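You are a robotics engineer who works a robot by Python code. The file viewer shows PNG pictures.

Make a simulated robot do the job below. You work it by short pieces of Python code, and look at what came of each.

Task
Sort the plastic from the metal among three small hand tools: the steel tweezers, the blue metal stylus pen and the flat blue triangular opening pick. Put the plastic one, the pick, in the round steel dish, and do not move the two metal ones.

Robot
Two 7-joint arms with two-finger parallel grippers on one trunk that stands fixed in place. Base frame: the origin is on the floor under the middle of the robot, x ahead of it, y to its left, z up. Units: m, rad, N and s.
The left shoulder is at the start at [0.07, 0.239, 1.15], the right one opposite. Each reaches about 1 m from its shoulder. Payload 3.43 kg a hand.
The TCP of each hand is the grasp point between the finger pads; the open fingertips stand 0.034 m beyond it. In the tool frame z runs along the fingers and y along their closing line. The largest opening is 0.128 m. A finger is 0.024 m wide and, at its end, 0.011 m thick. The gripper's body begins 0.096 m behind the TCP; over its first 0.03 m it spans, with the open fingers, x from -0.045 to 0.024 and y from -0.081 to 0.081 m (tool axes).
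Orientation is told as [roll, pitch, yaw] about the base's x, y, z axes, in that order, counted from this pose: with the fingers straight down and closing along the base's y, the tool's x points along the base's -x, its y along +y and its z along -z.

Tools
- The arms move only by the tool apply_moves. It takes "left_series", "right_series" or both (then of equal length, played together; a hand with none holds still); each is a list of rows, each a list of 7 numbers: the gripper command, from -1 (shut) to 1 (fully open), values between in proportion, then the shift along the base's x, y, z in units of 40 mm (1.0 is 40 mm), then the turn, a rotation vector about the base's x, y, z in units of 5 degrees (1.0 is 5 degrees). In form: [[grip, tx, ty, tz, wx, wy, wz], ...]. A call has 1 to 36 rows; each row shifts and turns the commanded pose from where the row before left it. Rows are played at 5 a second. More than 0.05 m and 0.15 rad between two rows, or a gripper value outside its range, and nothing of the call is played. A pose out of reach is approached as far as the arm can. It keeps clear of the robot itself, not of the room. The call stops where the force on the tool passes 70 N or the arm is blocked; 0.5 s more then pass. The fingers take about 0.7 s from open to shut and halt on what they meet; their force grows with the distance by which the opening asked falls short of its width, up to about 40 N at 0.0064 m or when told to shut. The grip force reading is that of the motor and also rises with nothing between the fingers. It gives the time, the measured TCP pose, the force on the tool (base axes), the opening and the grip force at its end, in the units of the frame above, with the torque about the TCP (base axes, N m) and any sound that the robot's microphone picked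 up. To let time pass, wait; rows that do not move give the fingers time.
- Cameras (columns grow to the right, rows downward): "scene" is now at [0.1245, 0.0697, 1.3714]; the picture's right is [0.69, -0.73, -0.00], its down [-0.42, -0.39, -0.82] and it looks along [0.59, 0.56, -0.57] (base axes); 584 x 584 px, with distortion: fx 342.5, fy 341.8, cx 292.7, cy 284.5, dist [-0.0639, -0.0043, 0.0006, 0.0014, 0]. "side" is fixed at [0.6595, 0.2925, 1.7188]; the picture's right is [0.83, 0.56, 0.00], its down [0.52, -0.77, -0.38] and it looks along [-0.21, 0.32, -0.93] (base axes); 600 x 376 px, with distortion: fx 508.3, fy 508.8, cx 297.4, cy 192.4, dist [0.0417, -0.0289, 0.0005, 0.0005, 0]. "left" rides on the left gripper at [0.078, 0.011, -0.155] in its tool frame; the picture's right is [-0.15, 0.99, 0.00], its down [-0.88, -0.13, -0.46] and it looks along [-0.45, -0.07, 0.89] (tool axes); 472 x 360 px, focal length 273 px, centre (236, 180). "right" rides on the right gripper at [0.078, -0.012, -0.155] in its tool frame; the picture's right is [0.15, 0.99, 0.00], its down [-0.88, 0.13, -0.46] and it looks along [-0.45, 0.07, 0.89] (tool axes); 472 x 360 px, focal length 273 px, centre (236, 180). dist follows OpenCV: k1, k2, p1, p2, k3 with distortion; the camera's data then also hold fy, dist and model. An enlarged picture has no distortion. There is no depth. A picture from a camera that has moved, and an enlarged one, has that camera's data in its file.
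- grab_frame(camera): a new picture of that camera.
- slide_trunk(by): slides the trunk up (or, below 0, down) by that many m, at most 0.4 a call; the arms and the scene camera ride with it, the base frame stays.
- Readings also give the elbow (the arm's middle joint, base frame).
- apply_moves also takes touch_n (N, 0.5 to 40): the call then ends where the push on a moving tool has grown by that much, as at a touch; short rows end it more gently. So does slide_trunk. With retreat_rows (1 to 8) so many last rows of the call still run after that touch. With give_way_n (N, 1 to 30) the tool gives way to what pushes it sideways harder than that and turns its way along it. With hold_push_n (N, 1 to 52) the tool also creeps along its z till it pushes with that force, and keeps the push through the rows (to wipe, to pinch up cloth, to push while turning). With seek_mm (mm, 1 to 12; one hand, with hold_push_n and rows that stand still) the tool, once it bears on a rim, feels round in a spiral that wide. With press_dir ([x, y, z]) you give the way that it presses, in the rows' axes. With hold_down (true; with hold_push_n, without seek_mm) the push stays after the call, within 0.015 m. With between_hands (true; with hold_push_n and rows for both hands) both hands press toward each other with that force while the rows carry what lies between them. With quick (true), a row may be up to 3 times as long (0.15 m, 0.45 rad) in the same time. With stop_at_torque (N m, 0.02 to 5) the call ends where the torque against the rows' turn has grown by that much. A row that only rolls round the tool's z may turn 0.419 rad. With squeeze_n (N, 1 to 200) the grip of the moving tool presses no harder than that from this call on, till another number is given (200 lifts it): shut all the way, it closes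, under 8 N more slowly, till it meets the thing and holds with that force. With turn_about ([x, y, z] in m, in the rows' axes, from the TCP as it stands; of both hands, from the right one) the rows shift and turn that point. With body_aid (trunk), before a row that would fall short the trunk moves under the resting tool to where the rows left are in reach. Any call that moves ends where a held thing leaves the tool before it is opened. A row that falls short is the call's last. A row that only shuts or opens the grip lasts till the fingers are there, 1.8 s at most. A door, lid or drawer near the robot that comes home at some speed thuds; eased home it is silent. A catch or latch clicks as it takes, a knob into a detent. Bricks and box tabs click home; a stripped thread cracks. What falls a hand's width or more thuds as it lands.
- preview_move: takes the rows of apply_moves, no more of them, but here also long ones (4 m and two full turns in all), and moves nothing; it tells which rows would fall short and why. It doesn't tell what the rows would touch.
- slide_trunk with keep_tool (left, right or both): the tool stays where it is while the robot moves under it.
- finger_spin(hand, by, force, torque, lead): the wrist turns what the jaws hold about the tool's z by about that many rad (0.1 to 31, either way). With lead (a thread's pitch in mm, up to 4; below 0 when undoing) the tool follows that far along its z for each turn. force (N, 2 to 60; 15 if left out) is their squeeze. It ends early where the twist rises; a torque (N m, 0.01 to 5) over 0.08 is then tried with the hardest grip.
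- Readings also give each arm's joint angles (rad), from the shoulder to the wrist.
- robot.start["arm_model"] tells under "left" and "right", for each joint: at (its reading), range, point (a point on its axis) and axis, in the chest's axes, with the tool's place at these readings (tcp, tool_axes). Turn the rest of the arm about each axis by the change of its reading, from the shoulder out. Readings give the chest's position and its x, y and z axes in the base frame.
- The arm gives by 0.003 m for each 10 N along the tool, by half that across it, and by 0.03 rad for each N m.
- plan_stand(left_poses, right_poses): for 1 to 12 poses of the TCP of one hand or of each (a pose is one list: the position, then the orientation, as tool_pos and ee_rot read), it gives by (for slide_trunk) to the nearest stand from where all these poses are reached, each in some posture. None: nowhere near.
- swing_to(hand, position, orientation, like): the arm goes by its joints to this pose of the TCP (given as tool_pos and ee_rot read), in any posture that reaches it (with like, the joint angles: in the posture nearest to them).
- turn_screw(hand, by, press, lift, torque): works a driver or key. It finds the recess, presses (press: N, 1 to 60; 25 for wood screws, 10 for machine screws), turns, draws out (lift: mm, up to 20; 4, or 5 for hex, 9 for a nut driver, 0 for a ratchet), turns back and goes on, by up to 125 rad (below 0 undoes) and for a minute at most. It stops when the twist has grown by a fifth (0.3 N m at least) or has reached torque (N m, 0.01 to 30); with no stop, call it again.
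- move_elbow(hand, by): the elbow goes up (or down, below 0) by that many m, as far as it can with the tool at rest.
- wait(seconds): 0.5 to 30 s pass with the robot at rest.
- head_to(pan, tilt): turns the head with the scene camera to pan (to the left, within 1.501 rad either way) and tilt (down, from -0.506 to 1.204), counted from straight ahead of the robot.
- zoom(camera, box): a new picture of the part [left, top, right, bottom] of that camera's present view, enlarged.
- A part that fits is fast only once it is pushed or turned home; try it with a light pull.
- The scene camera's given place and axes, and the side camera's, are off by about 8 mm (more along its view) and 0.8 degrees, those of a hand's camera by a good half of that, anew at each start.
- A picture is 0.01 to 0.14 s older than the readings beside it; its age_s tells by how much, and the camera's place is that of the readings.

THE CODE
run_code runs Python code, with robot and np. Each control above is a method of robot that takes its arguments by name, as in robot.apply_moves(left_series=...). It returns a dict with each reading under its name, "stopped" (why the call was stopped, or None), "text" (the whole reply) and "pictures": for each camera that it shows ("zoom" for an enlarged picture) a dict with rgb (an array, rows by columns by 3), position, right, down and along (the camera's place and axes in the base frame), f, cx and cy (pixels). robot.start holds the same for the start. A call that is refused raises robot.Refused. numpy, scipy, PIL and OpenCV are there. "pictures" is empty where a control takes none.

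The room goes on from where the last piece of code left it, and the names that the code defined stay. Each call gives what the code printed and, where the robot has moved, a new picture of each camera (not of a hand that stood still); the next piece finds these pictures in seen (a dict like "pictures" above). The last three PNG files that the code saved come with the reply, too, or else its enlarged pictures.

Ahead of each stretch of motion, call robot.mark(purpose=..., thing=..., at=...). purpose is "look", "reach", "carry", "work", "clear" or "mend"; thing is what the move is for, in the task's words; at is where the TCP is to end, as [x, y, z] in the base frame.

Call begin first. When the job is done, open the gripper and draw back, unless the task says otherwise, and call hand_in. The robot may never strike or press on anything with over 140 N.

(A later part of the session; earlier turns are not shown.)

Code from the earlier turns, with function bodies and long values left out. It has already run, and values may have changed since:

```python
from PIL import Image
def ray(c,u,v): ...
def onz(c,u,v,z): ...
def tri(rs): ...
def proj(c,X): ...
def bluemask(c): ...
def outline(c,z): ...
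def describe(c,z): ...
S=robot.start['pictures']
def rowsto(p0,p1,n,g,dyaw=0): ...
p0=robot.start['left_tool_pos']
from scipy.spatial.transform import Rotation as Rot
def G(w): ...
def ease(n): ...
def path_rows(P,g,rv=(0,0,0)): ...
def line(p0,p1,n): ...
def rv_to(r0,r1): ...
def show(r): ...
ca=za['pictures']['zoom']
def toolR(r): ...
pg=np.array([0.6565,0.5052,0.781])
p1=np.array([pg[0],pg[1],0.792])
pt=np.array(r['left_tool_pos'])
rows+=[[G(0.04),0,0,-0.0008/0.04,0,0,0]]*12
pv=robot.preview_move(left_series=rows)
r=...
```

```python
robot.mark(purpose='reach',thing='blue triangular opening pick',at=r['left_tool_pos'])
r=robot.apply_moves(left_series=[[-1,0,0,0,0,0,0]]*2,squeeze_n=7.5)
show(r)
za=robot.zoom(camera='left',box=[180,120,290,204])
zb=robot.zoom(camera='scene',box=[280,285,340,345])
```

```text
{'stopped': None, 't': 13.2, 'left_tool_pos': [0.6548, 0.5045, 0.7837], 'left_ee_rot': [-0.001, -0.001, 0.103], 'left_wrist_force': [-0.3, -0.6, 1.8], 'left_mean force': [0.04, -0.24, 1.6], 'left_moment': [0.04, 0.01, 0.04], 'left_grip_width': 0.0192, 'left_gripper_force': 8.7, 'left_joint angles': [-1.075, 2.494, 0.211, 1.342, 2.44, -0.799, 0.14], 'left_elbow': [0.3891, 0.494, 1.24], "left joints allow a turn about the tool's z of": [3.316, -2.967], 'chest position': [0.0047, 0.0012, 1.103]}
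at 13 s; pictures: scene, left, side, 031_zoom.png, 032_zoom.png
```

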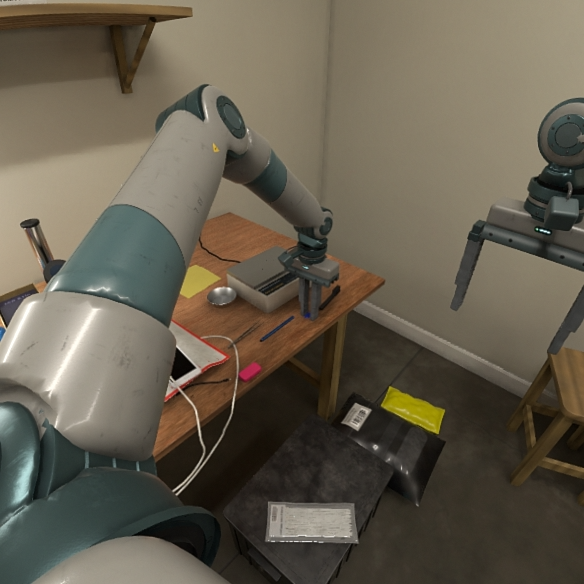

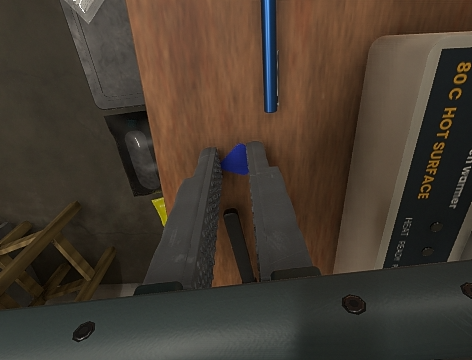

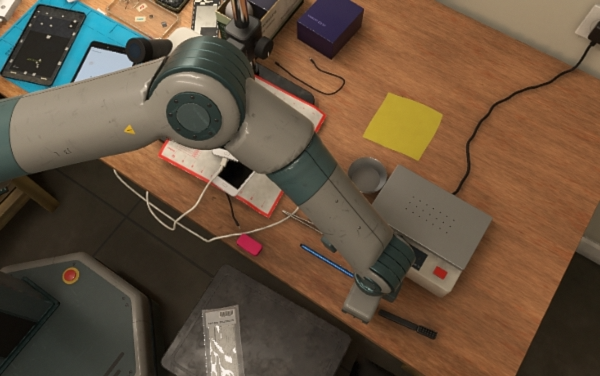

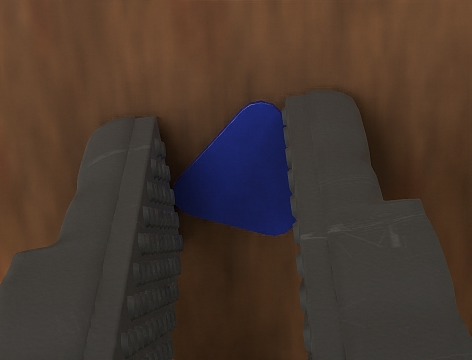

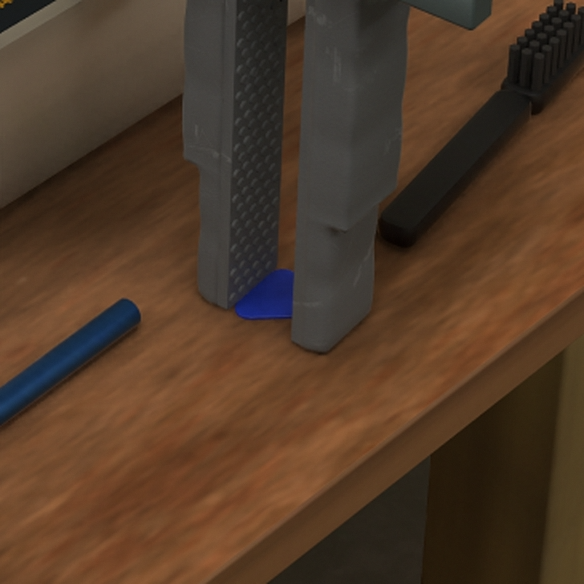

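```python
from scipy.optimize import least_squares
AM=robot.start['arm_model']['left']
def fk(q,rr):
    Rm=np.eye(3);t=np.zeros(3);pts=[]
    for i in range(7):
        p=np.array(AM['point'][i]);a=np.array(AM['axis'][i])
        pts.append(Rm@p+t)
        Ri=Rot.from_rotvec(a*(q[i]-AM['at'][i])).as_matrix()
        t=Rm@(p-Ri@p)+t;Rm=Rm@Ri
    pts.append(Rm@np.array(AM['tcp'])+t)
    C=np.array(rr['chest axes']).T
    return np.array(pts)@C.T+rr['chest position'],C@Rm@np.array(AM['tool_axes']).T
q=np.array(r['left_joint angles']);print(fk(q,r)[0].round(3))
eye,e=tri([ray(S['scene'],112,282),ray(seen['side'],135,48)]);print('eye',eye,e)
def segd(a,b,p):
    t=np.clip((p-a)@(b-a)/((b-a)@(b-a)),0,1);return np.linalg.norm(a+t*(b-a)-p)
Rd=toolR(r)
for tg in ([0.535,0.72,0.85],[0.535,0.72,0.786]):
    x=np.delete(q,1)
    for q2 in (2.55,2.45,2.35,2.25,2.15,2.05):
        def f(x):
            P,Rr=fk(np.insert(x,1,q2),r);return np.r_[P[-1]-tg,0.3*Rot.from_matrix(Rr@Rd.T).as_rotvec()]
        s=least_squares(f,x);x=s.x;P,_=fk(np.insert(x,1,q2),r)
        print(q2,round(s.cost,6),np.insert(x,1,q2).round(2),'elbow',P[3].round(3),'dist',round(min(segd(P[i],P[i+1],eye) for i in range(1,6)),3))
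```

```text
[[0.071 0.162 1.103]
 [0.071 0.238 1.103]
 [0.161 0.315 1.152]
 [0.391 0.491 1.24 ]
 [0.486 0.509 1.183]
 [0.651 0.503 1.024]
 [0.651 0.503 0.969]
 [0.652 0.503 0.788]]
eye [0.22165336 0.53920775 1.11362392] [np.float64(0.02052598395101028), np.float64(0.020525983951010438)]
2.55 0.0 [-0.97  2.55 -0.61  1.21  3.43 -0.88 -0.88] elbow [0.372 0.492 1.275] dist 0.179
2.45 0.0 [-0.9   2.45 -0.45  1.21  3.13 -0.86 -0.69] elbow [0.341 0.522 1.28 ] dist 0.161
2.35 0.0 [-0.85  2.35 -0.3   1.21  2.85 -0.89 -0.52] elbow [0.312 0.55  1.275] dist 0.142
2.25 0.0 [-0.81  2.25 -0.15  1.21  2.6  -0.94 -0.37] elbow [0.286 0.574 1.263] dist 0.123
2.15 0.0 [-0.8   2.15  0.01  1.21  2.37 -1.01 -0.25] elbow [0.262 0.596 1.244] dist 0.103
2.05 0.0 [-0.82  2.05  0.21  1.21  2.17 -1.11 -0.16] elbow [0.242 0.615 1.219] dist 0.084
2.55 0.0 [-1.12  2.55 -0.6   1.18  3.58 -0.83 -0.97] elbow [0.394 0.492 1.228] dist 0.167
2.45 0.0 [-1.05  2.45 -0.44  1.18  3.26 -0.79 -0.78] elbow [0.365 0.522 1.237] dist 0.146
2.35 0.0 [-1.    2.35 -0.28  1.18  2.95 -0.79 -0.59] elbow [0.336 0.549 1.236] dist 0.124
2.25 0.0 [-0.97  2.25 -0.12  1.18  2.68 -0.83 -0.42] elbow [0.309 0.574 1.227] dist 0.102
2.15 0.0 [-0.96  2.15  0.05  1.18  2.43 -0.9  -0.28] elbow [0.284 0.596 1.211] dist 0.08
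2.05 0.0 [-0.99  2.05  0.25  1.18  2.2  -1.   -0.18] elbow [0.26  0.614 1.189] dist 0.059
at 13 s; pictures: none, as the robot has not moved
```

```python
ze=robot.zoom(camera='side',box=[100,0,300,125])
Image.fromarray(S['scene']['rgb'][220:400,10:190]).resize((900,900),Image.LANCZOS).save('scope.png')
Image.fromarray(ze['pictures']['zoom']['rgb']).save('scope_side.png')
print(tri([ray(S['scene'],71,298),ray(seen['side'],135,48)]))
```

```text
(array([0.17929243, 0.56719189, 1.08241157]), [np.float64(0.0026580173073353147), np.float64(0.00265801730733517)])
at 13 s; pictures: scope.png, scope_side.png
```

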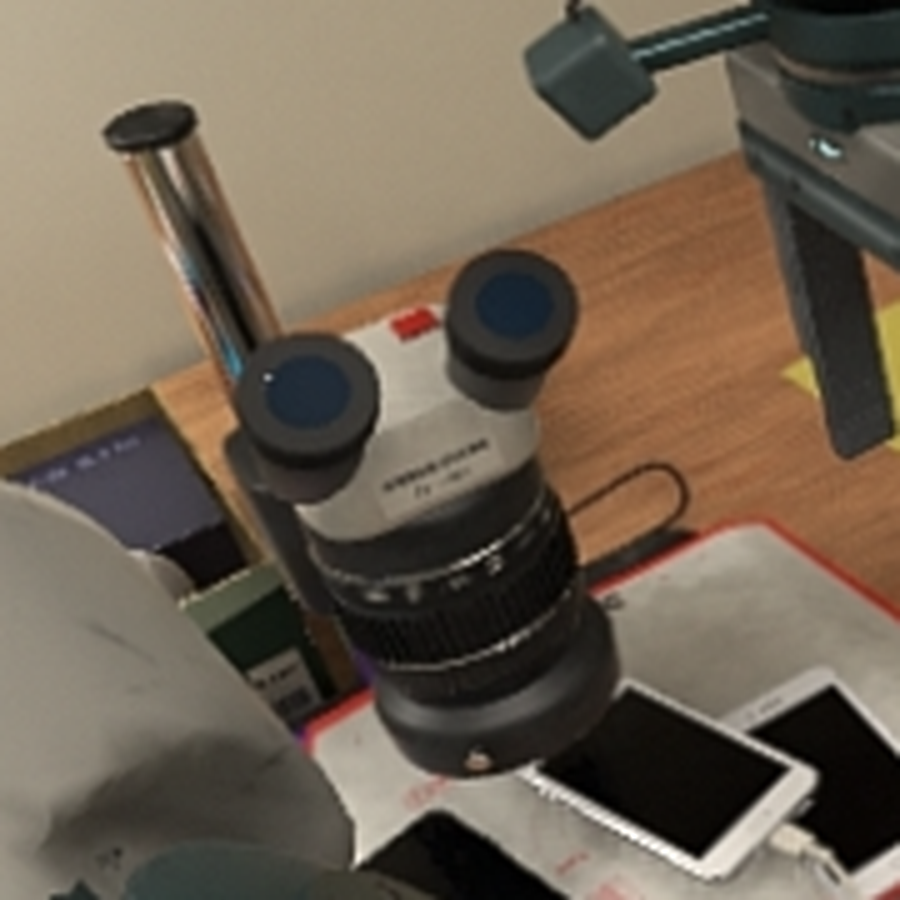

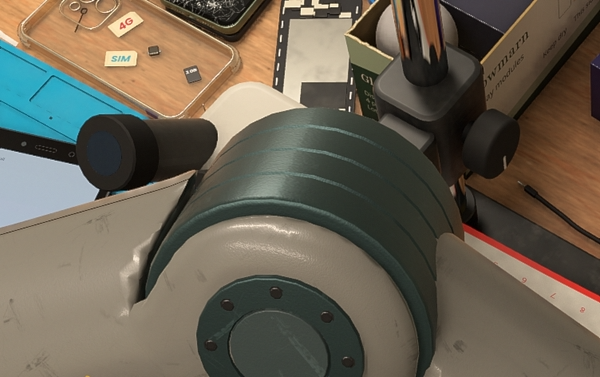

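```python
eye=np.array([0.243,0.565,1.082])
def bez(C,n):
    from math import comb
    C=np.array(C,float);m=len(C)-1;t=np.linspace(0,1,400)
    B=sum(comb(m,i)*np.outer((1-t)**(m-i)*t**i,C[i]) for i in range(m+1))
    L=np.r_[0,np.cumsum(np.linalg.norm(np.diff(B,axis=0),axis=1))]
    return np.stack([np.interp(ease(n)*L[-1],L,B[:,j]) for j in range(3)],1)
pt=np.array(r['left_tool_pos'])
ph=np.array([0.535,0.719,0.845])
P=bez([pt,pt+[0,0,0.075],[0.60,0.50,0.865],[0.525,0.57,0.87],[0.535,0.68,0.87],ph],20)
print(P.round(3))
def sim(P,q,rr):
    q=q.copy();off=P[0]-fk(q,rr)[0][-1];R0=fk(q,rr)[1]
    for tg in P[1:]:
        def f(q):
            Pp,Rr=fk(q,rr);return np.r_[Pp[-1]+off-tg,Rot.from_matrix(Rr@R0.T).as_rotvec()]
        for it in range(6):
            e=f(q);J=np.stack([(f(q+1e-5*np.eye(7)[i])-e)/1e-5 for i in range(7)],1)
            q-=np.linalg.pinv(J)@e
        Pp,_=fk(q,rr)
        yield q.round(2),Pp[3].round(3),round(min(segd(Pp[i],Pp[i+1],eye) for i in range(1,6)),3)
for o in list(sim(np.vstack([P,[0.535,0.719,0.786]]),q,r))[::2]:print(o)
rows=path_rows(P,-1)
print(robot.preview_move(left_series=rows+[[-1,0,0,-0.5,0,0,0]]*3)['text'])
```

```text
[[0.655 0.504 0.784]
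 [0.655 0.504 0.786]
 [0.655 0.504 0.791]
 [0.653 0.504 0.801]
 [0.65  0.505 0.813]
 [0.643 0.506 0.828]
 [0.631 0.51  0.841]
 [0.614 0.519 0.851]
 [0.597 0.532 0.858]
 [0.581 0.549 0.862]
 [0.567 0.57  0.864]
 [0.555 0.591 0.865]
 [0.547 0.614 0.865]
 [0.541 0.636 0.864]
 [0.537 0.657 0.862]
 [0.536 0.675 0.859]
 [0.535 0.691 0.856]
 [0.535 0.703 0.852]
 [0.535 0.712 0.849]
 [0.535 0.717 0.846]
 [0.535 0.719 0.845]]
(array([-1.07,  2.49,  0.21,  1.34,  2.44, -0.8 ,  0.14]), array([0.39 , 0.491, 1.241]), np.float64(0.198))
(array([-1.04,  2.49,  0.2 ,  1.36,  2.44, -0.82,  0.14]), array([0.385, 0.492, 1.251]), np.float64(0.201))
(array([-0.96,  2.48,  0.18,  1.41,  2.43, -0.84,  0.15]), array([0.37 , 0.496, 1.273]), np.float64(0.207))
(array([-0.85,  2.44,  0.12,  1.5 ,  2.4 , -0.84,  0.16]), array([0.342, 0.51 , 1.296]), np.float64(0.21))
(array([-0.76,  2.38,  0.04,  1.56,  2.36, -0.85,  0.14]), array([0.308, 0.533, 1.307]), np.float64(0.205))
(array([-0.69,  2.3 , -0.02,  1.55,  2.33, -0.87,  0.07]), array([0.279, 0.557, 1.303]), np.float64(0.195))
(array([-0.67,  2.24, -0.04,  1.48,  2.31, -0.92, -0.02]), array([0.26 , 0.576, 1.289]), np.float64(0.182))
(array([-0.69,  2.18, -0.04,  1.38,  2.32, -0.96, -0.11]), array([0.253, 0.589, 1.272]), np.float64(0.167))
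(array([-0.74,  2.15, -0.01,  1.29,  2.33, -1.  , -0.18]), array([0.254, 0.596, 1.255]), np.float64(0.153))
(array([-0.78,  2.14,  0.01,  1.24,  2.34, -1.01, -0.22]), array([0.256, 0.599, 1.245]), np.float64(0.144))
(array([-0.94,  2.12,  0.08,  1.21,  2.35, -0.92, -0.24]), array([0.273, 0.602, 1.212]), np.float64(0.116))
every row is in reach
at 13 s; pictures: scene, side
```

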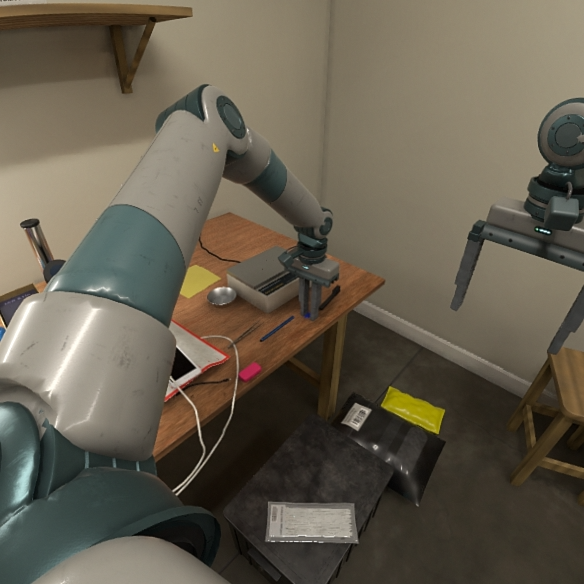

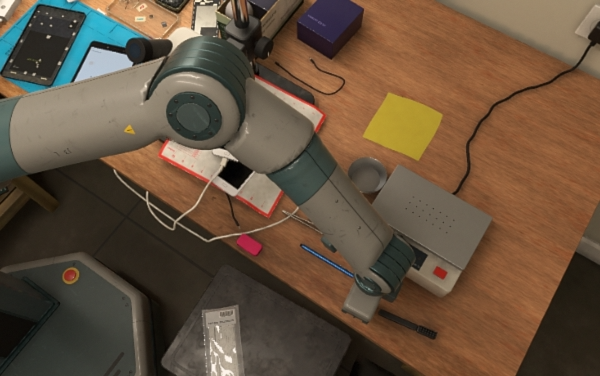

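```python
robot.mark(purpose='carry',thing='blue triangular opening pick',at=[0.535,0.719,0.786])
pl=pt+[0,0,0.025]
r=robot.apply_moves(left_series=path_rows(line(pt,pl,5),-1))
show(r)
za=robot.zoom(camera='left',box=[180,120,290,204])
zb=robot.zoom(camera='scene',box=[280,280,340,340])
```

```text
{'stopped': None, 't': 14.7, 'left_tool_pos': [0.6539, 0.505, 0.8093], 'left_ee_rot': [-0.001, -0.001, 0.103], 'left_wrist_force': [0.6, -0.4, -0.6], 'left_moment': [0.03, -0.03, 0.01], 'left_grip_width': 0.0193, 'left_gripper_force': 9.5, 'left_joint angles': [-1.056, 2.421, 0.335, 1.353, 2.285, -0.901, 0.23], 'left_elbow': [0.3719, 0.5156, 1.2379], "left joints allow a turn about the tool's z of": [3.316, -2.967], 'chest position': [0.0057, 0.0025, 1.1048]}
at 15 s; pictures: scene, left, side, 038_zoom.png, 039_zoom.png
```

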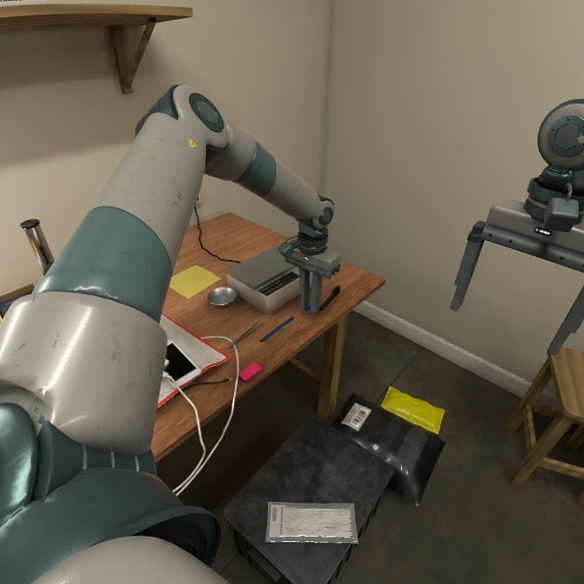

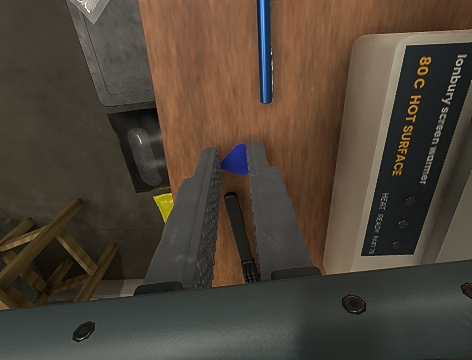

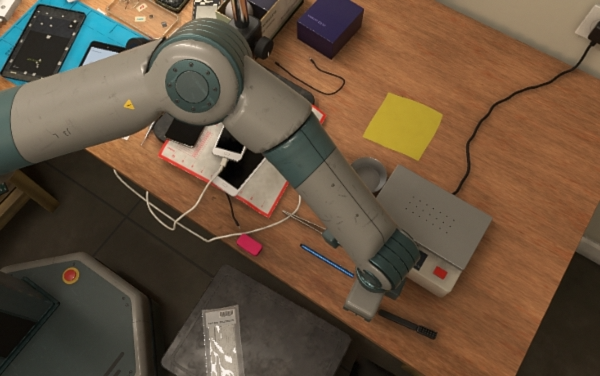

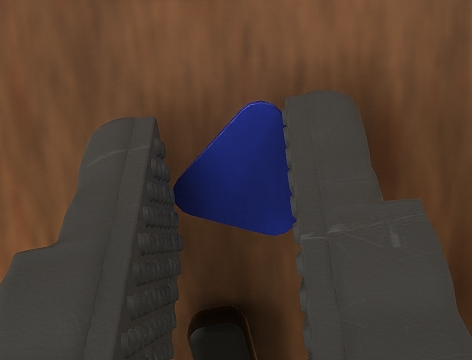

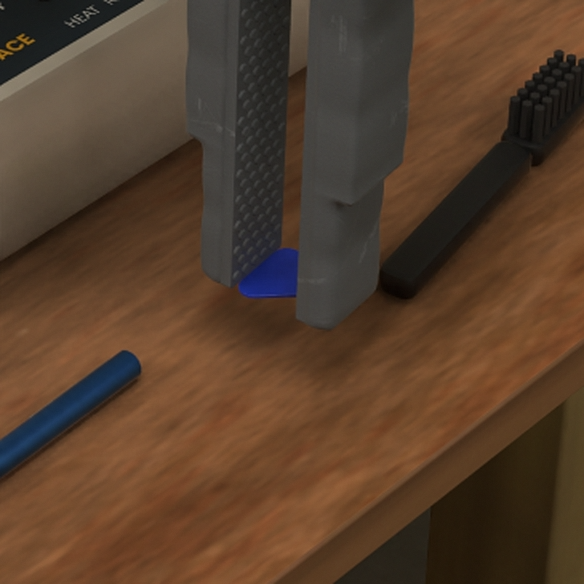

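```python
st=robot.start
q0=np.array(st['left_joint angles'])
for o in list(sim(line(p0,[0.659,0.505,0.825],28),q0,st))[3::4]:print(o)
def swivel(q,rr):
    P,_=fk(q,rr);s,e,w=P[1],P[3],P[5];u=(w-s)/np.linalg.norm(w-s)
    up=np.array([0,0,1.])-u[2]*u;up/=np.linalg.norm(up);lf=np.cross(up,u)
    return np.degrees(np.arctan2((e-s)@lf,(e-s)@up)).round(1)
for qq in (q0,[-1.14, 2.384, 0.44, 1.326, 2.19, -0.911, 0.272],[-1.147, 2.559, 0.119, 1.325, 2.59, -0.684, 0.047],[-1.052, 2.559, 0.098, 1.36, 2.587, -0.737, 0.052],[-1.073, 2.496, 0.208, 1.349, 2.438, -0.792, 0.143],r['left_joint angles']):
    print(swivel(np.array(qq),r))
q=np.array(r['left_joint angles'])
rng=np.array(AM['range'])
def family(tg,rr,q3s=np.arange(-0.3,0.95,0.15)):
    x=np.delete(q,2)
    for q3 in q3s:
        def f(x):
            P,Rr=fk(np.insert(x,2,q3),rr);return np.r_[P[-1]+[0.003,0.0015,-0.004]-tg,0.3*Rot.from_matrix(Rr@Rd.T).as_rotvec()]
        s=least_squares(f,x);x=s.x;qq=np.insert(x,2,q3);P,_=fk(qq,rr)
        print(qq.round(2),'sw',swivel(qq,rr),'elbow',P[3].round(3),'dist',round(min(segd(P[i],P[i+1],eye) for i in range(1,6)),3),'c_mid',np.sum(((qq-rng.mean(1))/np.ptp(rng,axis=1))**2).round(3),'c_start',np.sum((qq-q0)**2).round(2))
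import copy
def withz(dz):
    rr=dict(r);rr['chest position']=list(np.array(r['chest position'])+[0,0,dz]);return rr
print('now');family(r['left_tool_pos'],r)
for dz in (0,0.045,0.09):
  for z in (0.86,0.786):
    print('dish',dz,z);family([0.535,0.719,z],withz(dz))
```

```text
-1.46,  0.6 ]), array([0.061, 0.654, 1.26 ]), np.float64(0.163))
(array([-0.07,  1.72,  0.13,  2.18,  1.72, -1.53,  0.62]), array([0.107, 0.662, 1.214]), np.float64(0.135))
(array([-0.49,  1.94,  0.29,  2.01,  1.77, -1.23,  0.55]), array([0.174, 0.636, 1.277]), np.float64(0.169))
(array([-0.79,  2.09,  0.41,  1.8 ,  1.85, -1.07,  0.46]), array([0.251, 0.604, 1.286]), np.float64(0.184))
(array([-1.01,  2.21,  0.5 ,  1.57,  1.95, -1.  ,  0.35]), array([0.314, 0.573, 1.268]), np.float64(0.175))
(array([-1.15,  2.29,  0.57,  1.39,  2.03, -0.99,  0.26]), array([0.353, 0.548, 1.245]), np.float64(0.172))
(array([-1.2 ,  2.32,  0.6 ,  1.31,  2.06, -0.99,  0.22]), array([0.366, 0.539, 1.234]), np.float64(0.172))
78.8
40.6
19.8
21.0
27.7
36.5
now
[-1.04  2.83 -0.3   1.36  3.31 -0.72 -0.44] sw -6.2 elbow [0.437 0.381 1.281] dist 0.28 c_mid 0.945 c_start 7.63
[-1.02  2.72 -0.15  1.36  3.02 -0.72 -0.24] sw 4.8 elbow [0.421 0.418 1.282] dist 0.259 c_mid 0.837 c_start 6.29
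[-1.01  2.62  0.    1.36  2.74 -0.75 -0.05] sw 15.4 elbow [0.404 0.453 1.275] dist 0.236 c_mid 0.751 c_start 5.32
[-1.02  2.52  0.15  1.36  2.51 -0.81  0.1 ] sw 25.4 elbow [0.389 0.484 1.262] dist 0.211 c_mid 0.69 c_start 4.74
[-1.04  2.44  0.3   1.36  2.32 -0.88  0.21] sw 34.7 elbow [0.375 0.51  1.245] dist 0.187 c_mid 0.651 c_start 4.49
[-1.08  2.36  0.45  1.36  2.17 -0.96  0.29] sw 43.1 elbow [0.364 0.531 1.226] dist 0.163 c_mid 0.631 c_start 4.51
[-1.14  2.3   0.6   1.36  2.04 -1.04  0.35] sw 50.7 elbow [0.354 0.548 1.206] dist 0.141 c_mid 0.627 c_start 4.73
[-1.2   2.24  0.75  1.36  1.94 -1.12  0.39] sw 57.6 elbow [0.346 0.561 1.185] dist 0.12 c_mid 0.635 c_start 5.12
[-1.28  2.2   0.9   1.36  1.85 -1.19  0.41] sw 63.9 elbow [0.34  0.57  1.165] dist 0.102 c_mid 0.653 c_start 5.64
dish 0 0.86
[-0.8   2.34 -0.3   1.24  2.8  -0.89 -0.48] sw 15.4 elbow [0.303 0.553 1.287] dist 0.186 c_mid 0.65 c_start 5.18
[-0.76  2.24 -0.15  1.24  2.55 -0.95 -0.33] sw 27.2 elbow [0.276 0.578 1.272] dist 0.168 c_mid 0.575 c_start 4.3
[-0.75  2.15  0.    1.24  2.35 -1.03 -0.22] sw 37.9 elbow [0.255 0.599 1.253] dist 0.151 c_mid 0.526 c_start 3.8
[-0.76  2.06  0.15  1.24  2.18 -1.11 -0.15] sw 47.2 elbow [0.238 0.615 1.232] dist 0.135 c_mid 0.497 c_start 3.63
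[-0.8   1.99  0.3   1.24  2.06 -1.19 -0.1 ] sw 55.1 elbow [0.226 0.626 1.212] dist 0.122 c_mid 0.486 c_start 3.69
[-0.85  1.94  0.45  1.24  1.96 -1.25 -0.06] sw 61.6 elbow [0.218 0.634 1.193] dist 0.11 c_mid 0.489 c_start 3.95
[-0.92  1.9   0.6   1.24  1.88 -1.31 -0.04] sw 67.1 elbow [0.212 0.639 1.177] dist 0.101 c_mid 0.502 c_start 4.35
[-1.01  1.86  0.75  1.24  1.81 -1.36 -0.03] sw 71.7 elbow [0.208 0.643 1.162] dist 0.094 c_mid 0.523 c_start 4.88
[-1.1   1.84  0.9   1.24  1.76 -1.4  -0.02] sw 75.7 elbow [0.205 0.646 1.149] dist 0.088 c_mid 0.551 c_start 5.52
dish 0 0.786
[-0.98  2.36 -0.3   1.21  2.96 -0.78 -0.59] sw 7.5 elbow [0.336 0.549 1.244] dist 0.162 c_mid 0.713 c_start 6.44
[-0.95  2.26 -0.15  1.21  2.68 -0.82 -0.42] sw 19.1 elbow [0.309 0.574 1.235] dist 0.143 c_mid 0.627 c_start 5.35
[-0.93  2.17  0.    1.21  2.45 -0.88 -0.29] sw 29.6 elbow [0.285 0.594 1.221] dist 0.125 c_mid 0.568 c_start 4.71
[-0.95  2.08  0.15  1.21  2.27 -0.95 -0.19] sw 38.9 elbow [0.265 0.61  1.204] dist 0.109 c_mid 0.533 c_start 4.43
[-0.98  2.02  0.3   1.21  2.13 -1.02 -0.13] sw 46.9 elbow [0.25  0.622 1.187] dist 0.096 c_mid 0.517 c_start 4.43
[-1.03  1.96  0.45  1.21  2.02 -1.09 -0.09] sw 53.6 elbow [0.238 0.63  1.17 ] dist 0.085 c_mid 0.516 c_start 4.64
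[-1.1   1.92  0.6   1.21  1.93 -1.14 -0.06] sw 59.2 elbow [0.23  0.636 1.155] dist 0.077 c_mid 0.527 c_start 5.03
[-1.18  1.88  0.75  1.21  1.86 -1.2  -0.05] sw 64.1 elbow [0.223 0.64  1.141] dist 0.072 c_mid 0.547 c_start 5.54
[-1.28  1.86  0.9   1.21  1.8  -1.24 -0.03] sw 68.3 elbow [0.218 0.643 1.128] dist 0.068 c_mid 0.575 c_start 6.18
dish 0.045 0.86
[-0.9   2.35 -0.3   1.23  2.88 -0.82 -0.54] sw 10.8 elbow [0.322 0.551 1.307] dist 0.211 c_mid 0.683 c_start 5.87
[-0.87  2.25 -0.15  1.23  2.62 -0.87 -0.38] sw 22.5 elbow [0.295 0.576 1.296] dist 0.195 c_mid 0.601 c_start 4.87
[-0.86  2.15  0.    1.23  2.4  -0.94 -0.26] sw 33.2 elbow [0.272 0.597 1.28 ] dist 0.178 c_mid 0.546 c_start 4.29
[-0.87  2.07  0.15  1.23  2.23 -1.01 -0.17] sw 42.5 elbow [0.253 0.613 1.261] dist 0.163 c_mid 0.514 c_start 4.06
[-0.9   2.    0.3   1.23  2.09 -1.09 -0.11] sw 50.4 elbow [0.239 0.624 1.242] dist 0.149 c_mid 0.501 c_start 4.09
[-0.96  1.95  0.45  1.23  1.99 -1.15 -0.08] sw 57.0 elbow [0.229 0.632 1.224] dist 0.138 c_mid 0.502 c_start 4.32
[-1.03  1.9   0.6   1.23  1.9  -1.21 -0.05] sw 62.6 elbow [0.221 0.638 1.208] dist 0.127 c_mid 0.514 c_start 4.72
[-1.11  1.87  0.75  1.23  1.84 -1.26 -0.04] sw 67.3 elbow [0.216 0.642 1.194] dist 0.119 c_mid 0.535 c_start 5.25
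[-1.21  1.85  0.9   1.23  1.78 -1.31 -0.02] sw 71.3 elbow [0.212 0.644 1.182] dist 0.111 c_mid 0.563 c_start 5.89
dish 0.045 0.786
[-1.11  2.38 -0.3   1.17  3.1  -0.72 -0.68] sw 1.7 elbow [0.357 0.543 1.257] dist 0.185 c_mid 0.773 c_start 7.54
[-1.08  2.28 -0.15  1.17  2.81 -0.75 -0.5 ] sw 13.1 elbow [0.33  0.567 1.252] dist 0.169 c_mid 0.68 c_start 6.32
[-1.07  2.19  0.    1.17  2.56 -0.8  -0.35] sw 23.5 elbow [0.306 0.588 1.242] dist 0.152 c_mid 0.614 c_start 5.55
[-1.08  2.11  0.15  1.17  2.36 -0.86 -0.25] sw 32.8 elbow [0.286 0.604 1.228] dist 0.137 c_mid 0.573 c_start 5.17
[-1.11  2.05  0.3   1.17  2.21 -0.92 -0.17] sw 40.8 elbow [0.269 0.616 1.213] dist 0.123 c_mid 0.553 c_start 5.1
[-1.16  1.99  0.45  1.17  2.08 -0.99 -0.13] sw 47.7 elbow [0.256 0.625 1.198] dist 0.112 c_mid 0.548 c_start 5.27
[-1.22  1.95  0.6   1.17  1.98 -1.04 -0.09] sw 53.6 elbow [0.246 0.631 1.184] dist 0.102 c_mid 0.556 c_start 5.61
[-1.3   1.91  0.75  1.17  1.9  -1.09 -0.07] sw 58.7 elbow [0.238 0.635 1.171] dist 0.093 c_mid 0.574 c_start 6.11
[-1.39  1.89  0.9   1.17  1.83 -1.14 -0.05] sw 63.2 elbow [0.231 0.638 1.159] dist 0.086 c_mid 0.6 c_start 6.73
dish 0.09 0.86
[-1.02  2.36 -0.3   1.2   3.01 -0.75 -0.62] sw 5.5 elbow [0.343 0.547 1.323] dist 0.235 c_mid 0.732 c_start 6.8
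[-0.99  2.26 -0.15  1.2   2.72 -0.79 -0.44] sw 17.0 elbow [0.316 0.572 1.316] dist 0.221 c_mid 0.644 c_start 5.67
[-0.98  2.17  0.    1.2   2.49 -0.85 -0.31] sw 27.5 elbow [0.292 0.592 1.303] dist 0.206 c_mid 0.582 c_start 4.98
[-0.99  2.09  0.15  1.2   2.3  -0.92 -0.21] sw 36.8 elbow [0.272 0.608 1.287] dist 0.192 c_mid 0.545 c_start 4.67
[-1.02  2.03  0.3   1.2   2.15 -0.99 -0.15] sw 44.8 elbow [0.257 0.62  1.271] dist 0.178 c_mid 0.528 c_start 4.65
[-1.08  1.97  0.45  1.2   2.04 -1.05 -0.1 ] sw 51.6 elbow [0.244 0.629 1.254] dist 0.166 c_mid 0.526 c_start 4.85
[-1.14  1.93  0.6   1.2   1.95 -1.11 -0.07] sw 57.3 elbow [0.235 0.634 1.239] dist 0.156 c_mid 0.536 c_start 5.22
[-1.22  1.89  0.75  1.2   1.87 -1.16 -0.05] sw 62.2 elbow [0.228 0.639 1.226] dist 0.146 c_mid 0.555 c_start 5.73
[-1.31  1.87  0.9   1.2   1.81 -1.2  -0.04] sw 66.5 elbow [0.222 0.641 1.213] dist 0.138 c_mid 0.583 c_start 6.36
dish 0.09 0.786
[-1.24  2.4  -0.3   1.12  3.26 -0.69 -0.78] sw -4.4 elbow [0.375 0.536 1.264] dist 0.206 c_mid 0.849 c_start 8.87
[-1.22  2.31 -0.15  1.12  2.97 -0.7  -0.6 ] sw 6.6 elbow [0.351 0.559 1.264] dist 0.192 c_mid 0.751 c_start 7.54
[-1.21  2.23  0.    1.12  2.71 -0.73 -0.44] sw 16.8 elbow [0.329 0.578 1.258] dist 0.178 c_mid 0.679 c_start 6.64
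[-1.22  2.15  0.15  1.12  2.49 -0.78 -0.33] sw 26.0 elbow [0.308 0.594 1.248] dist 0.164 c_mid 0.631 c_start 6.14
[-1.24  2.09  0.3   1.12  2.32 -0.83 -0.24] sw 34.2 elbow [0.291 0.607 1.236] dist 0.151 c_mid 0.604 c_start 5.97
[-1.29  2.03  0.45  1.12  2.18 -0.89 -0.18] sw 41.3 elbow [0.276 0.616 1.223] dist 0.139 c_mid 0.594 c_start 6.07
[-1.35  1.99  0.6   1.12  2.06 -0.94 -0.14] sw 47.6 elbow [0.265 0.623 1.211] dist 0.128 c_mid 0.597 c_start 6.36
[-1.42  1.95  0.75  1.12  1.97 -1.   -0.11] sw 53.0 elbow [0.255 0.628 1.198] dist 0.118 c_mid 0.612 c_start 6.81
[-1.5   1.93  0.9   1.12  1.89 -1.04 -0.09] sw 57.9 elbow [0.247 0.632 1.187] dist 0.11 c_mid 0.635 c_start 7.4
at 15 s; pictures: none, as the robot has not moved
```

```python
robot.mark(purpose='carry',thing='blue triangular opening pick',at=[0.535,0.719,0.786])
r=robot.slide_trunk(by=0.055);show(r)
if r['left_grip_width']>0.017 and not r['stopped']:
    pt=np.array(r['left_tool_pos'])
    ph=np.array([0.535,0.719,0.835])
    P=bez([pt,[0.59,0.515,0.868],[0.53,0.58,0.87],[0.535,0.70,0.875],ph],17)
    rows=path_rows(P,-1)
    pv=robot.preview_move(left_series=rows+[[-1,0,0,-0.25,0,0,0]]*5);print(pv['text'])
    if 'every row is in reach' in pv['text']:
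        r=robot.apply_moves(left_series=rows);show(r)
        Pp,_=fk(np.array(r['left_joint angles']),r);print('eye dist',min(segd(Pp[i],Pp[i+1],eye) for i in range(1,6)))
        za=robot.zoom(camera='left',box=[155,75,315,197])
        zb=robot.zoom(camera='scene',box=[185,262,265,342])
```

```text
{'stopped': None, 't': 16.1, 'left_tool_pos': [0.6551, 0.5047, 0.8638], 'left_ee_rot': [-0.001, -0.001, 0.103], 'left_wrist_force': [-0.3, 0.7, 0.6], 'left_moment': [0.0, 0.0, -0.01], 'left_grip_width': 0.0193, 'left_gripper_force': 9.9, 'left_joint angles': [-1.056, 2.419, 0.337, 1.356, 2.281, -0.901, 0.232], 'left_elbow': [0.3701, 0.5158, 1.2941], 'chest position': [0.0057, 0.0025, 1.1584]}
every row is in reach
{'stopped': None, 't': 19.9, 'left_tool_pos': [0.5355, 0.7184, 0.8344], 'left_ee_rot': [0.001, -0.002, 0.103], 'left_wrist_force': [-1.5, 0.2, -0.1], 'left_moment': [0.02, 0.02, 0.0], 'left_grip_width': 0.0193, 'left_gripper_force': 9.9, 'left_joint angles': [-0.979, 2.046, 0.239, 1.215, 2.185, -0.974, -0.15], 'left_elbow': [0.256, 0.6181, 1.2462], "left joints allow a turn about the tool's z of": [2.793, -3.491], 'chest position': [0.0046, 0.0027, 1.1602]}
eye dist 0.1533703119740206
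at 20 s; pictures: scene, right, left, side, 044_zoom.png, 045_zoom.png
```

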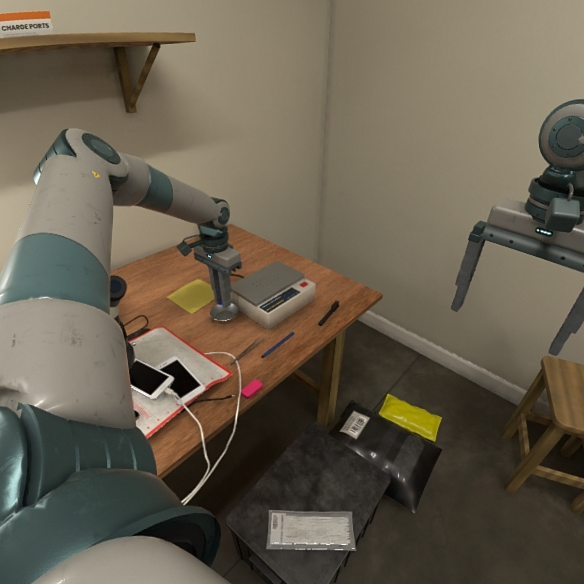

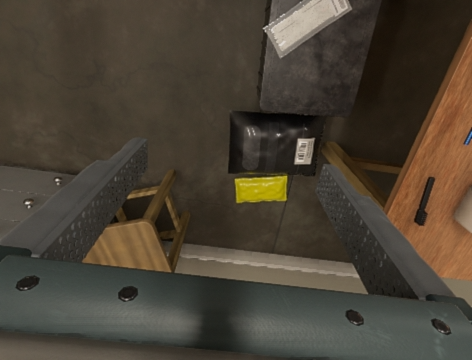

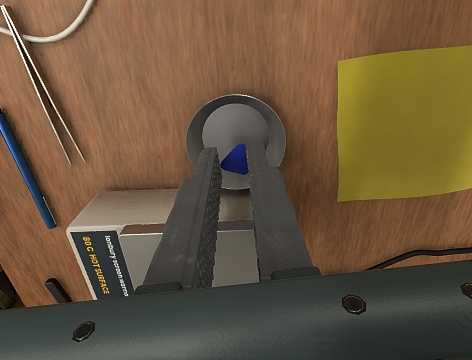

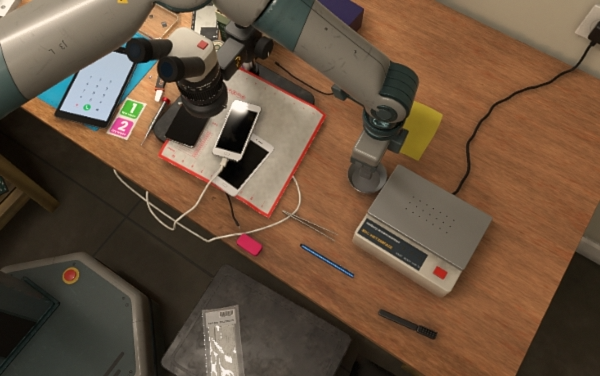

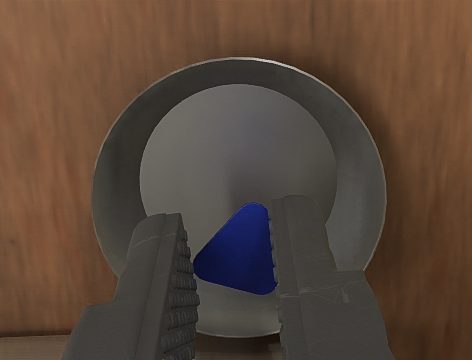

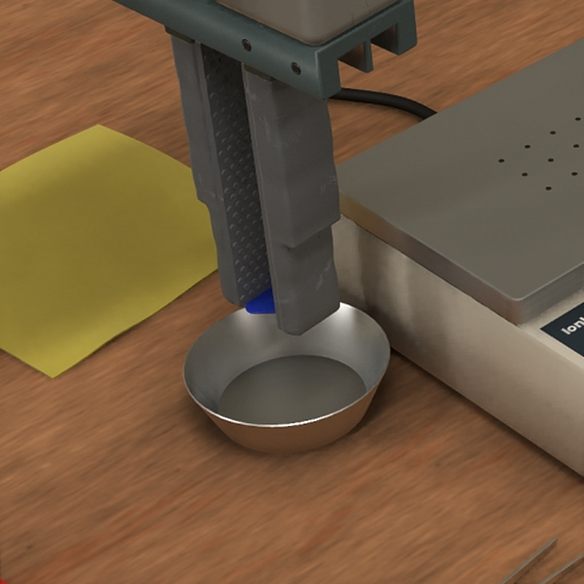

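```python
cd=za['pictures']['zoom'];kk=cd['f']/ca['f']
def circ(pts,z):
    Q=np.array([onz(cd,u+8.5*kk,v-4*kk,z)[:2] for u,v in pts])
    s=least_squares(lambda x:np.linalg.norm(Q-x[:2],axis=1)-x[2],[*Q.mean(0),0.03]);return s.x.round(4),np.abs(s.fun).max()
print(circ([(139,180),(145,212),(168,112),(238,84),(305,108),(337,175),(329,216)],0.751))
print(circ([(91,198),(116,275),(238,57),(386,198),(365,270),(240,338)],0.773))
```

```text
(array([0.5349, 0.7207, 0.0305]), np.float64(0.00011224630751634906))
(array([0.535 , 0.7207, 0.0418]), np.float64(0.0001359015814047515))
at 20 s; pictures: none, as the robot has not moved
```

```python
robot.mark(purpose='carry',thing='blue triangular opening pick',at=[0.535,0.7207,0.786])
pt=np.array(r['left_tool_pos'])
rows=path_rows(np.linspace(pt,[0.535,0.7207,0.793],10),-1)+[[-1,0,0,-d/0.04,0,0,0] for d in (0.0025,0.0015,0.001,0.0008,0.0007,0.0006)]
pv=robot.preview_move(left_series=rows);print(pv['text'])
if 'every row is in reach' in pv['text']:
    r=robot.apply_moves(left_series=rows,touch_n=2.5);print(r['text'])
    Pp,_=fk(np.array(r['left_joint angles']),r);print('eye dist',min(segd(Pp[i],Pp[i+1],eye) for i in range(1,6)))
    za=robot.zoom(camera='left',box=[155,95,315,217])
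    zb=robot.zoom(camera='scene',box=[185,262,265,342])
```

```text
every row is in reach
t: 23.6
left_tool_pos: [0.5343, 0.7227, 0.7882]
left_ee_rot: [0.002, -0.004, 0.104]
left_wrist_force: [0.5, -0.3, -0.3]
left_moment: [0.01, -0.02, -0.02]
left_grip_width: 0.0193
left_gripper_force: 10.0
left_joint angles: [-1.124, 2.061, 0.274, 1.164, 2.244, -0.892, -0.197]
left_elbow: [0.2739, 0.6132, 1.221]
right_tool_pos: [0.5955, 0.0923, 1.0907]
right_ee_rot: [-0.002, 0.003, 0.002]
right_wrist_force: [-0.1, 0.3, 0.0]
right_moment: [0.01, -0.02, 0.0]
right_grip_width: 0.1279
right_gripper_force: 0.1
right_joint angles: [1.96, 0.044, -1.686, 1.358, -1.171, 1.562, -1.852]
right_elbow: [0.4672, -0.2267, 1.3192]
left joints allow a turn about the tool's z of: [2.793, -3.491]
trunk travel left (down, up): [-0.64, 0.3]
chest position: [0.0047, 0.0027, 1.1603]
chest axes: [[1.0, 0.0, -0.0041], [0.0, 1.0, -0.0026], [0.0041, 0.0026, 1.0]]
head pan, tilt: [0.759, 0.606]
stopped in row 15 (left hand): the force on the tool changed by as much as was asked; the commanded pose now lies on the row's line, as far along as the tool got
eye dist 0.13261001592155677
at 24 s; pictures: scene, left, side, 049_zoom.png, 050_zoom.png
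```

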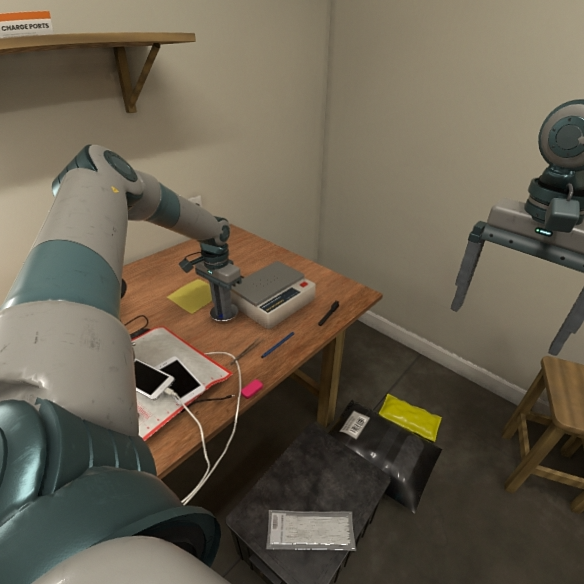

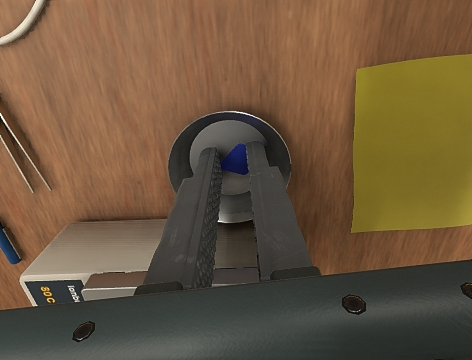

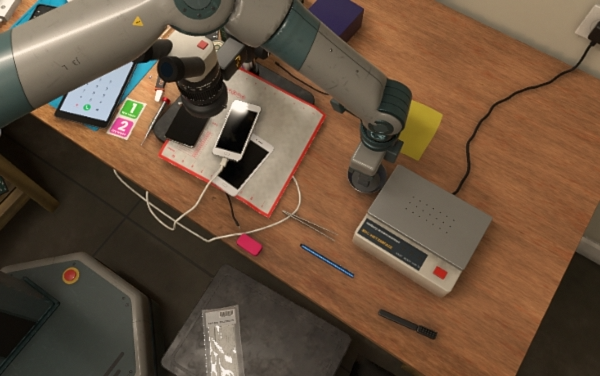

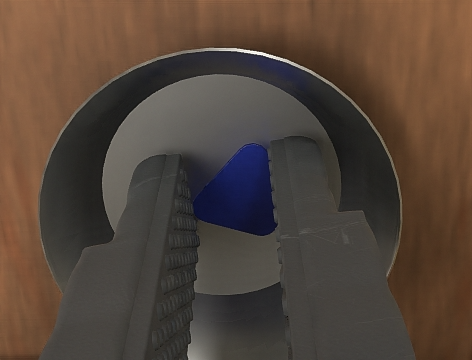

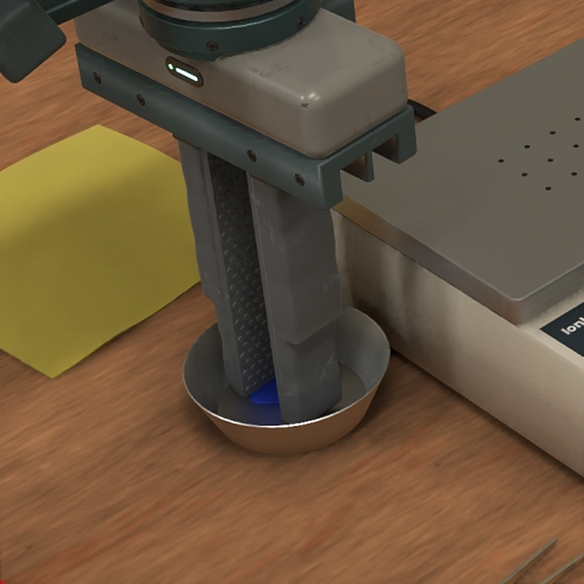

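```python
pt=np.array(r['left_tool_pos']);pe=pt+[0,0,0.125]
robot.mark(purpose='clear',thing='blue triangular opening pick',at=pe.tolist())
n=10;P=line(pt,pe,n)
gs=[G(0.026+0.102*np.clip((p[2]-pt[2]-0.045)/0.078,0,1)) for p in P[1:]]
rows=[[G(0.026),0,0,0,0,0,0]]*2+path_rows(P,np.clip(gs,-1,1))
r=robot.apply_moves(left_series=rows);print(r['text'])
za=robot.zoom(camera='left',box=[165,50,305,156])
zb=robot.zoom(camera='scene',box=[195,270,355,400])
zs=robot.zoom(camera='side',box=[270,130,510,350])
```

```text
t: 26.7
left_tool_pos: [0.5346, 0.7229, 0.9134]
left_ee_rot: [0.004, -0.003, 0.104]
left_wrist_force: [-0.1, -0.5, 0.1]
left_moment: [-0.03, -0.01, 0.01]
left_grip_width: 0.1262
left_gripper_force: 0.0
left_joint angles: [-0.766, 2.058, 0.162, 1.234, 2.168, -1.112, -0.143]
left_elbow: [0.2353, 0.6172, 1.2852]
right_tool_pos: [0.5955, 0.0924, 1.0908]
right_ee_rot: [-0.002, 0.003, 0.002]
right_wrist_force: [0.0, 0.5, 0.2]
right_moment: [0.01, -0.03, 0.01]
right_grip_width: 0.1279
right_gripper_force: 0.0
right_joint angles: [1.96, 0.044, -1.686, 1.358, -1.171, 1.562, -1.852]
right_elbow: [0.4673, -0.2262, 1.3204]
left joints allow a turn about the tool's z of: [2.967, -3.491]
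trunk travel left (down, up): [-0.64, 0.3]
chest position: [0.0045, 0.0028, 1.1604]
chest axes: [[1.0, 0.0, -0.004], [0.0, 1.0, -0.0027], [0.004, 0.0027, 1.0]]
head pan, tilt: [0.759, 0.606]
at 27 s; pictures: scene, left, side, 053_zoom.png, 054_zoom.png, 055_zoom.png
```

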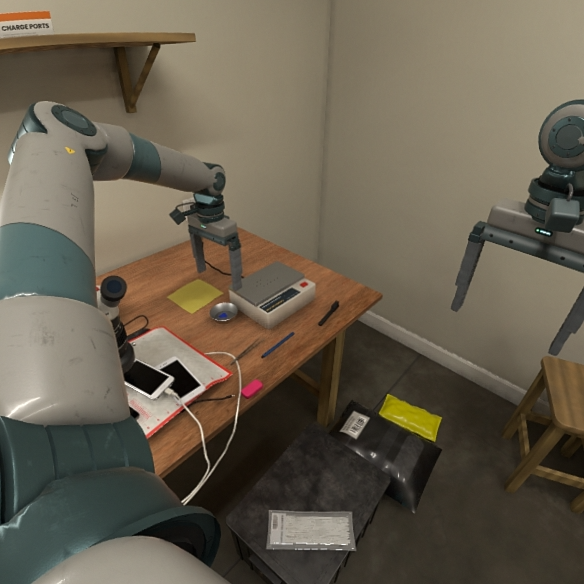

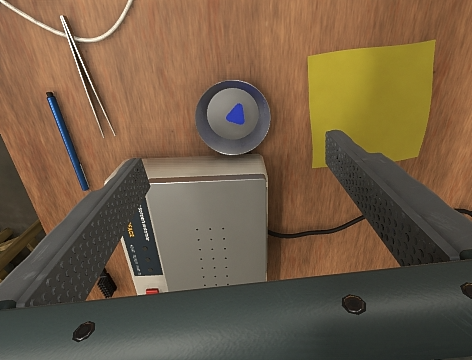

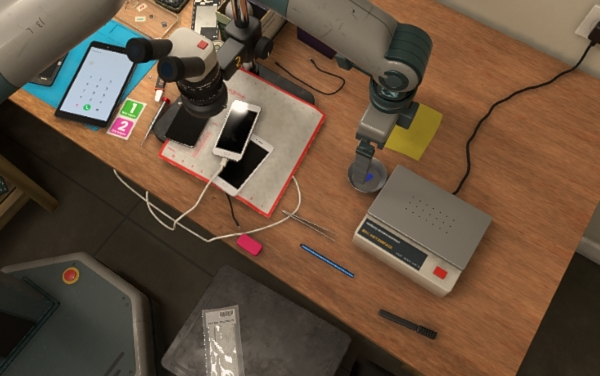

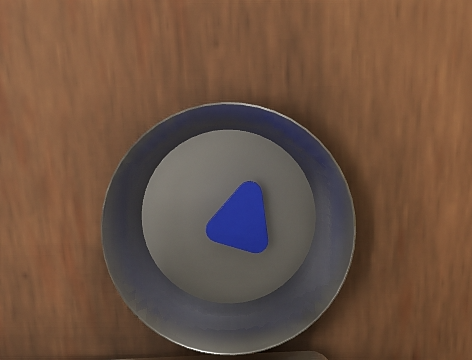

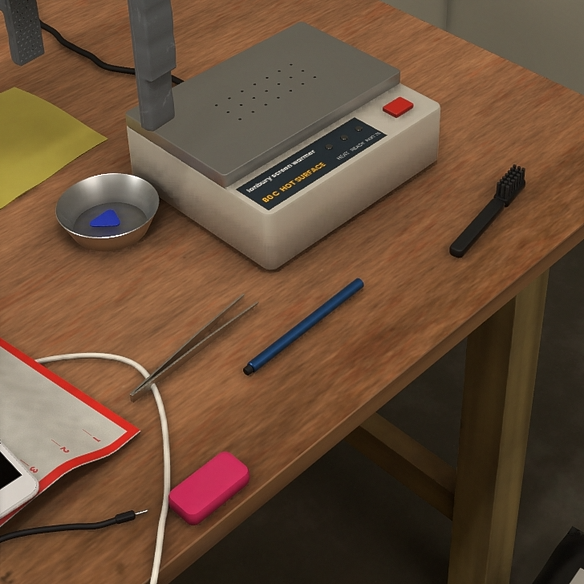

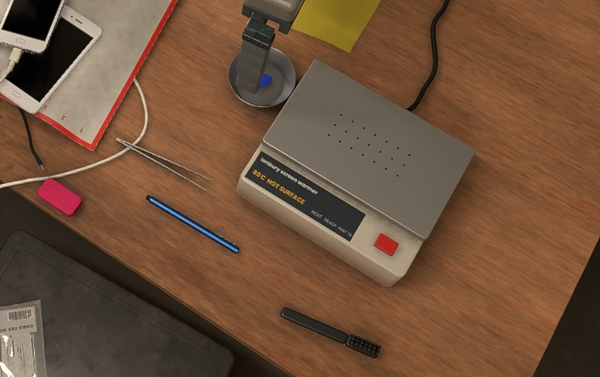

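Request:
hand_in()

```text
Handed in.
```

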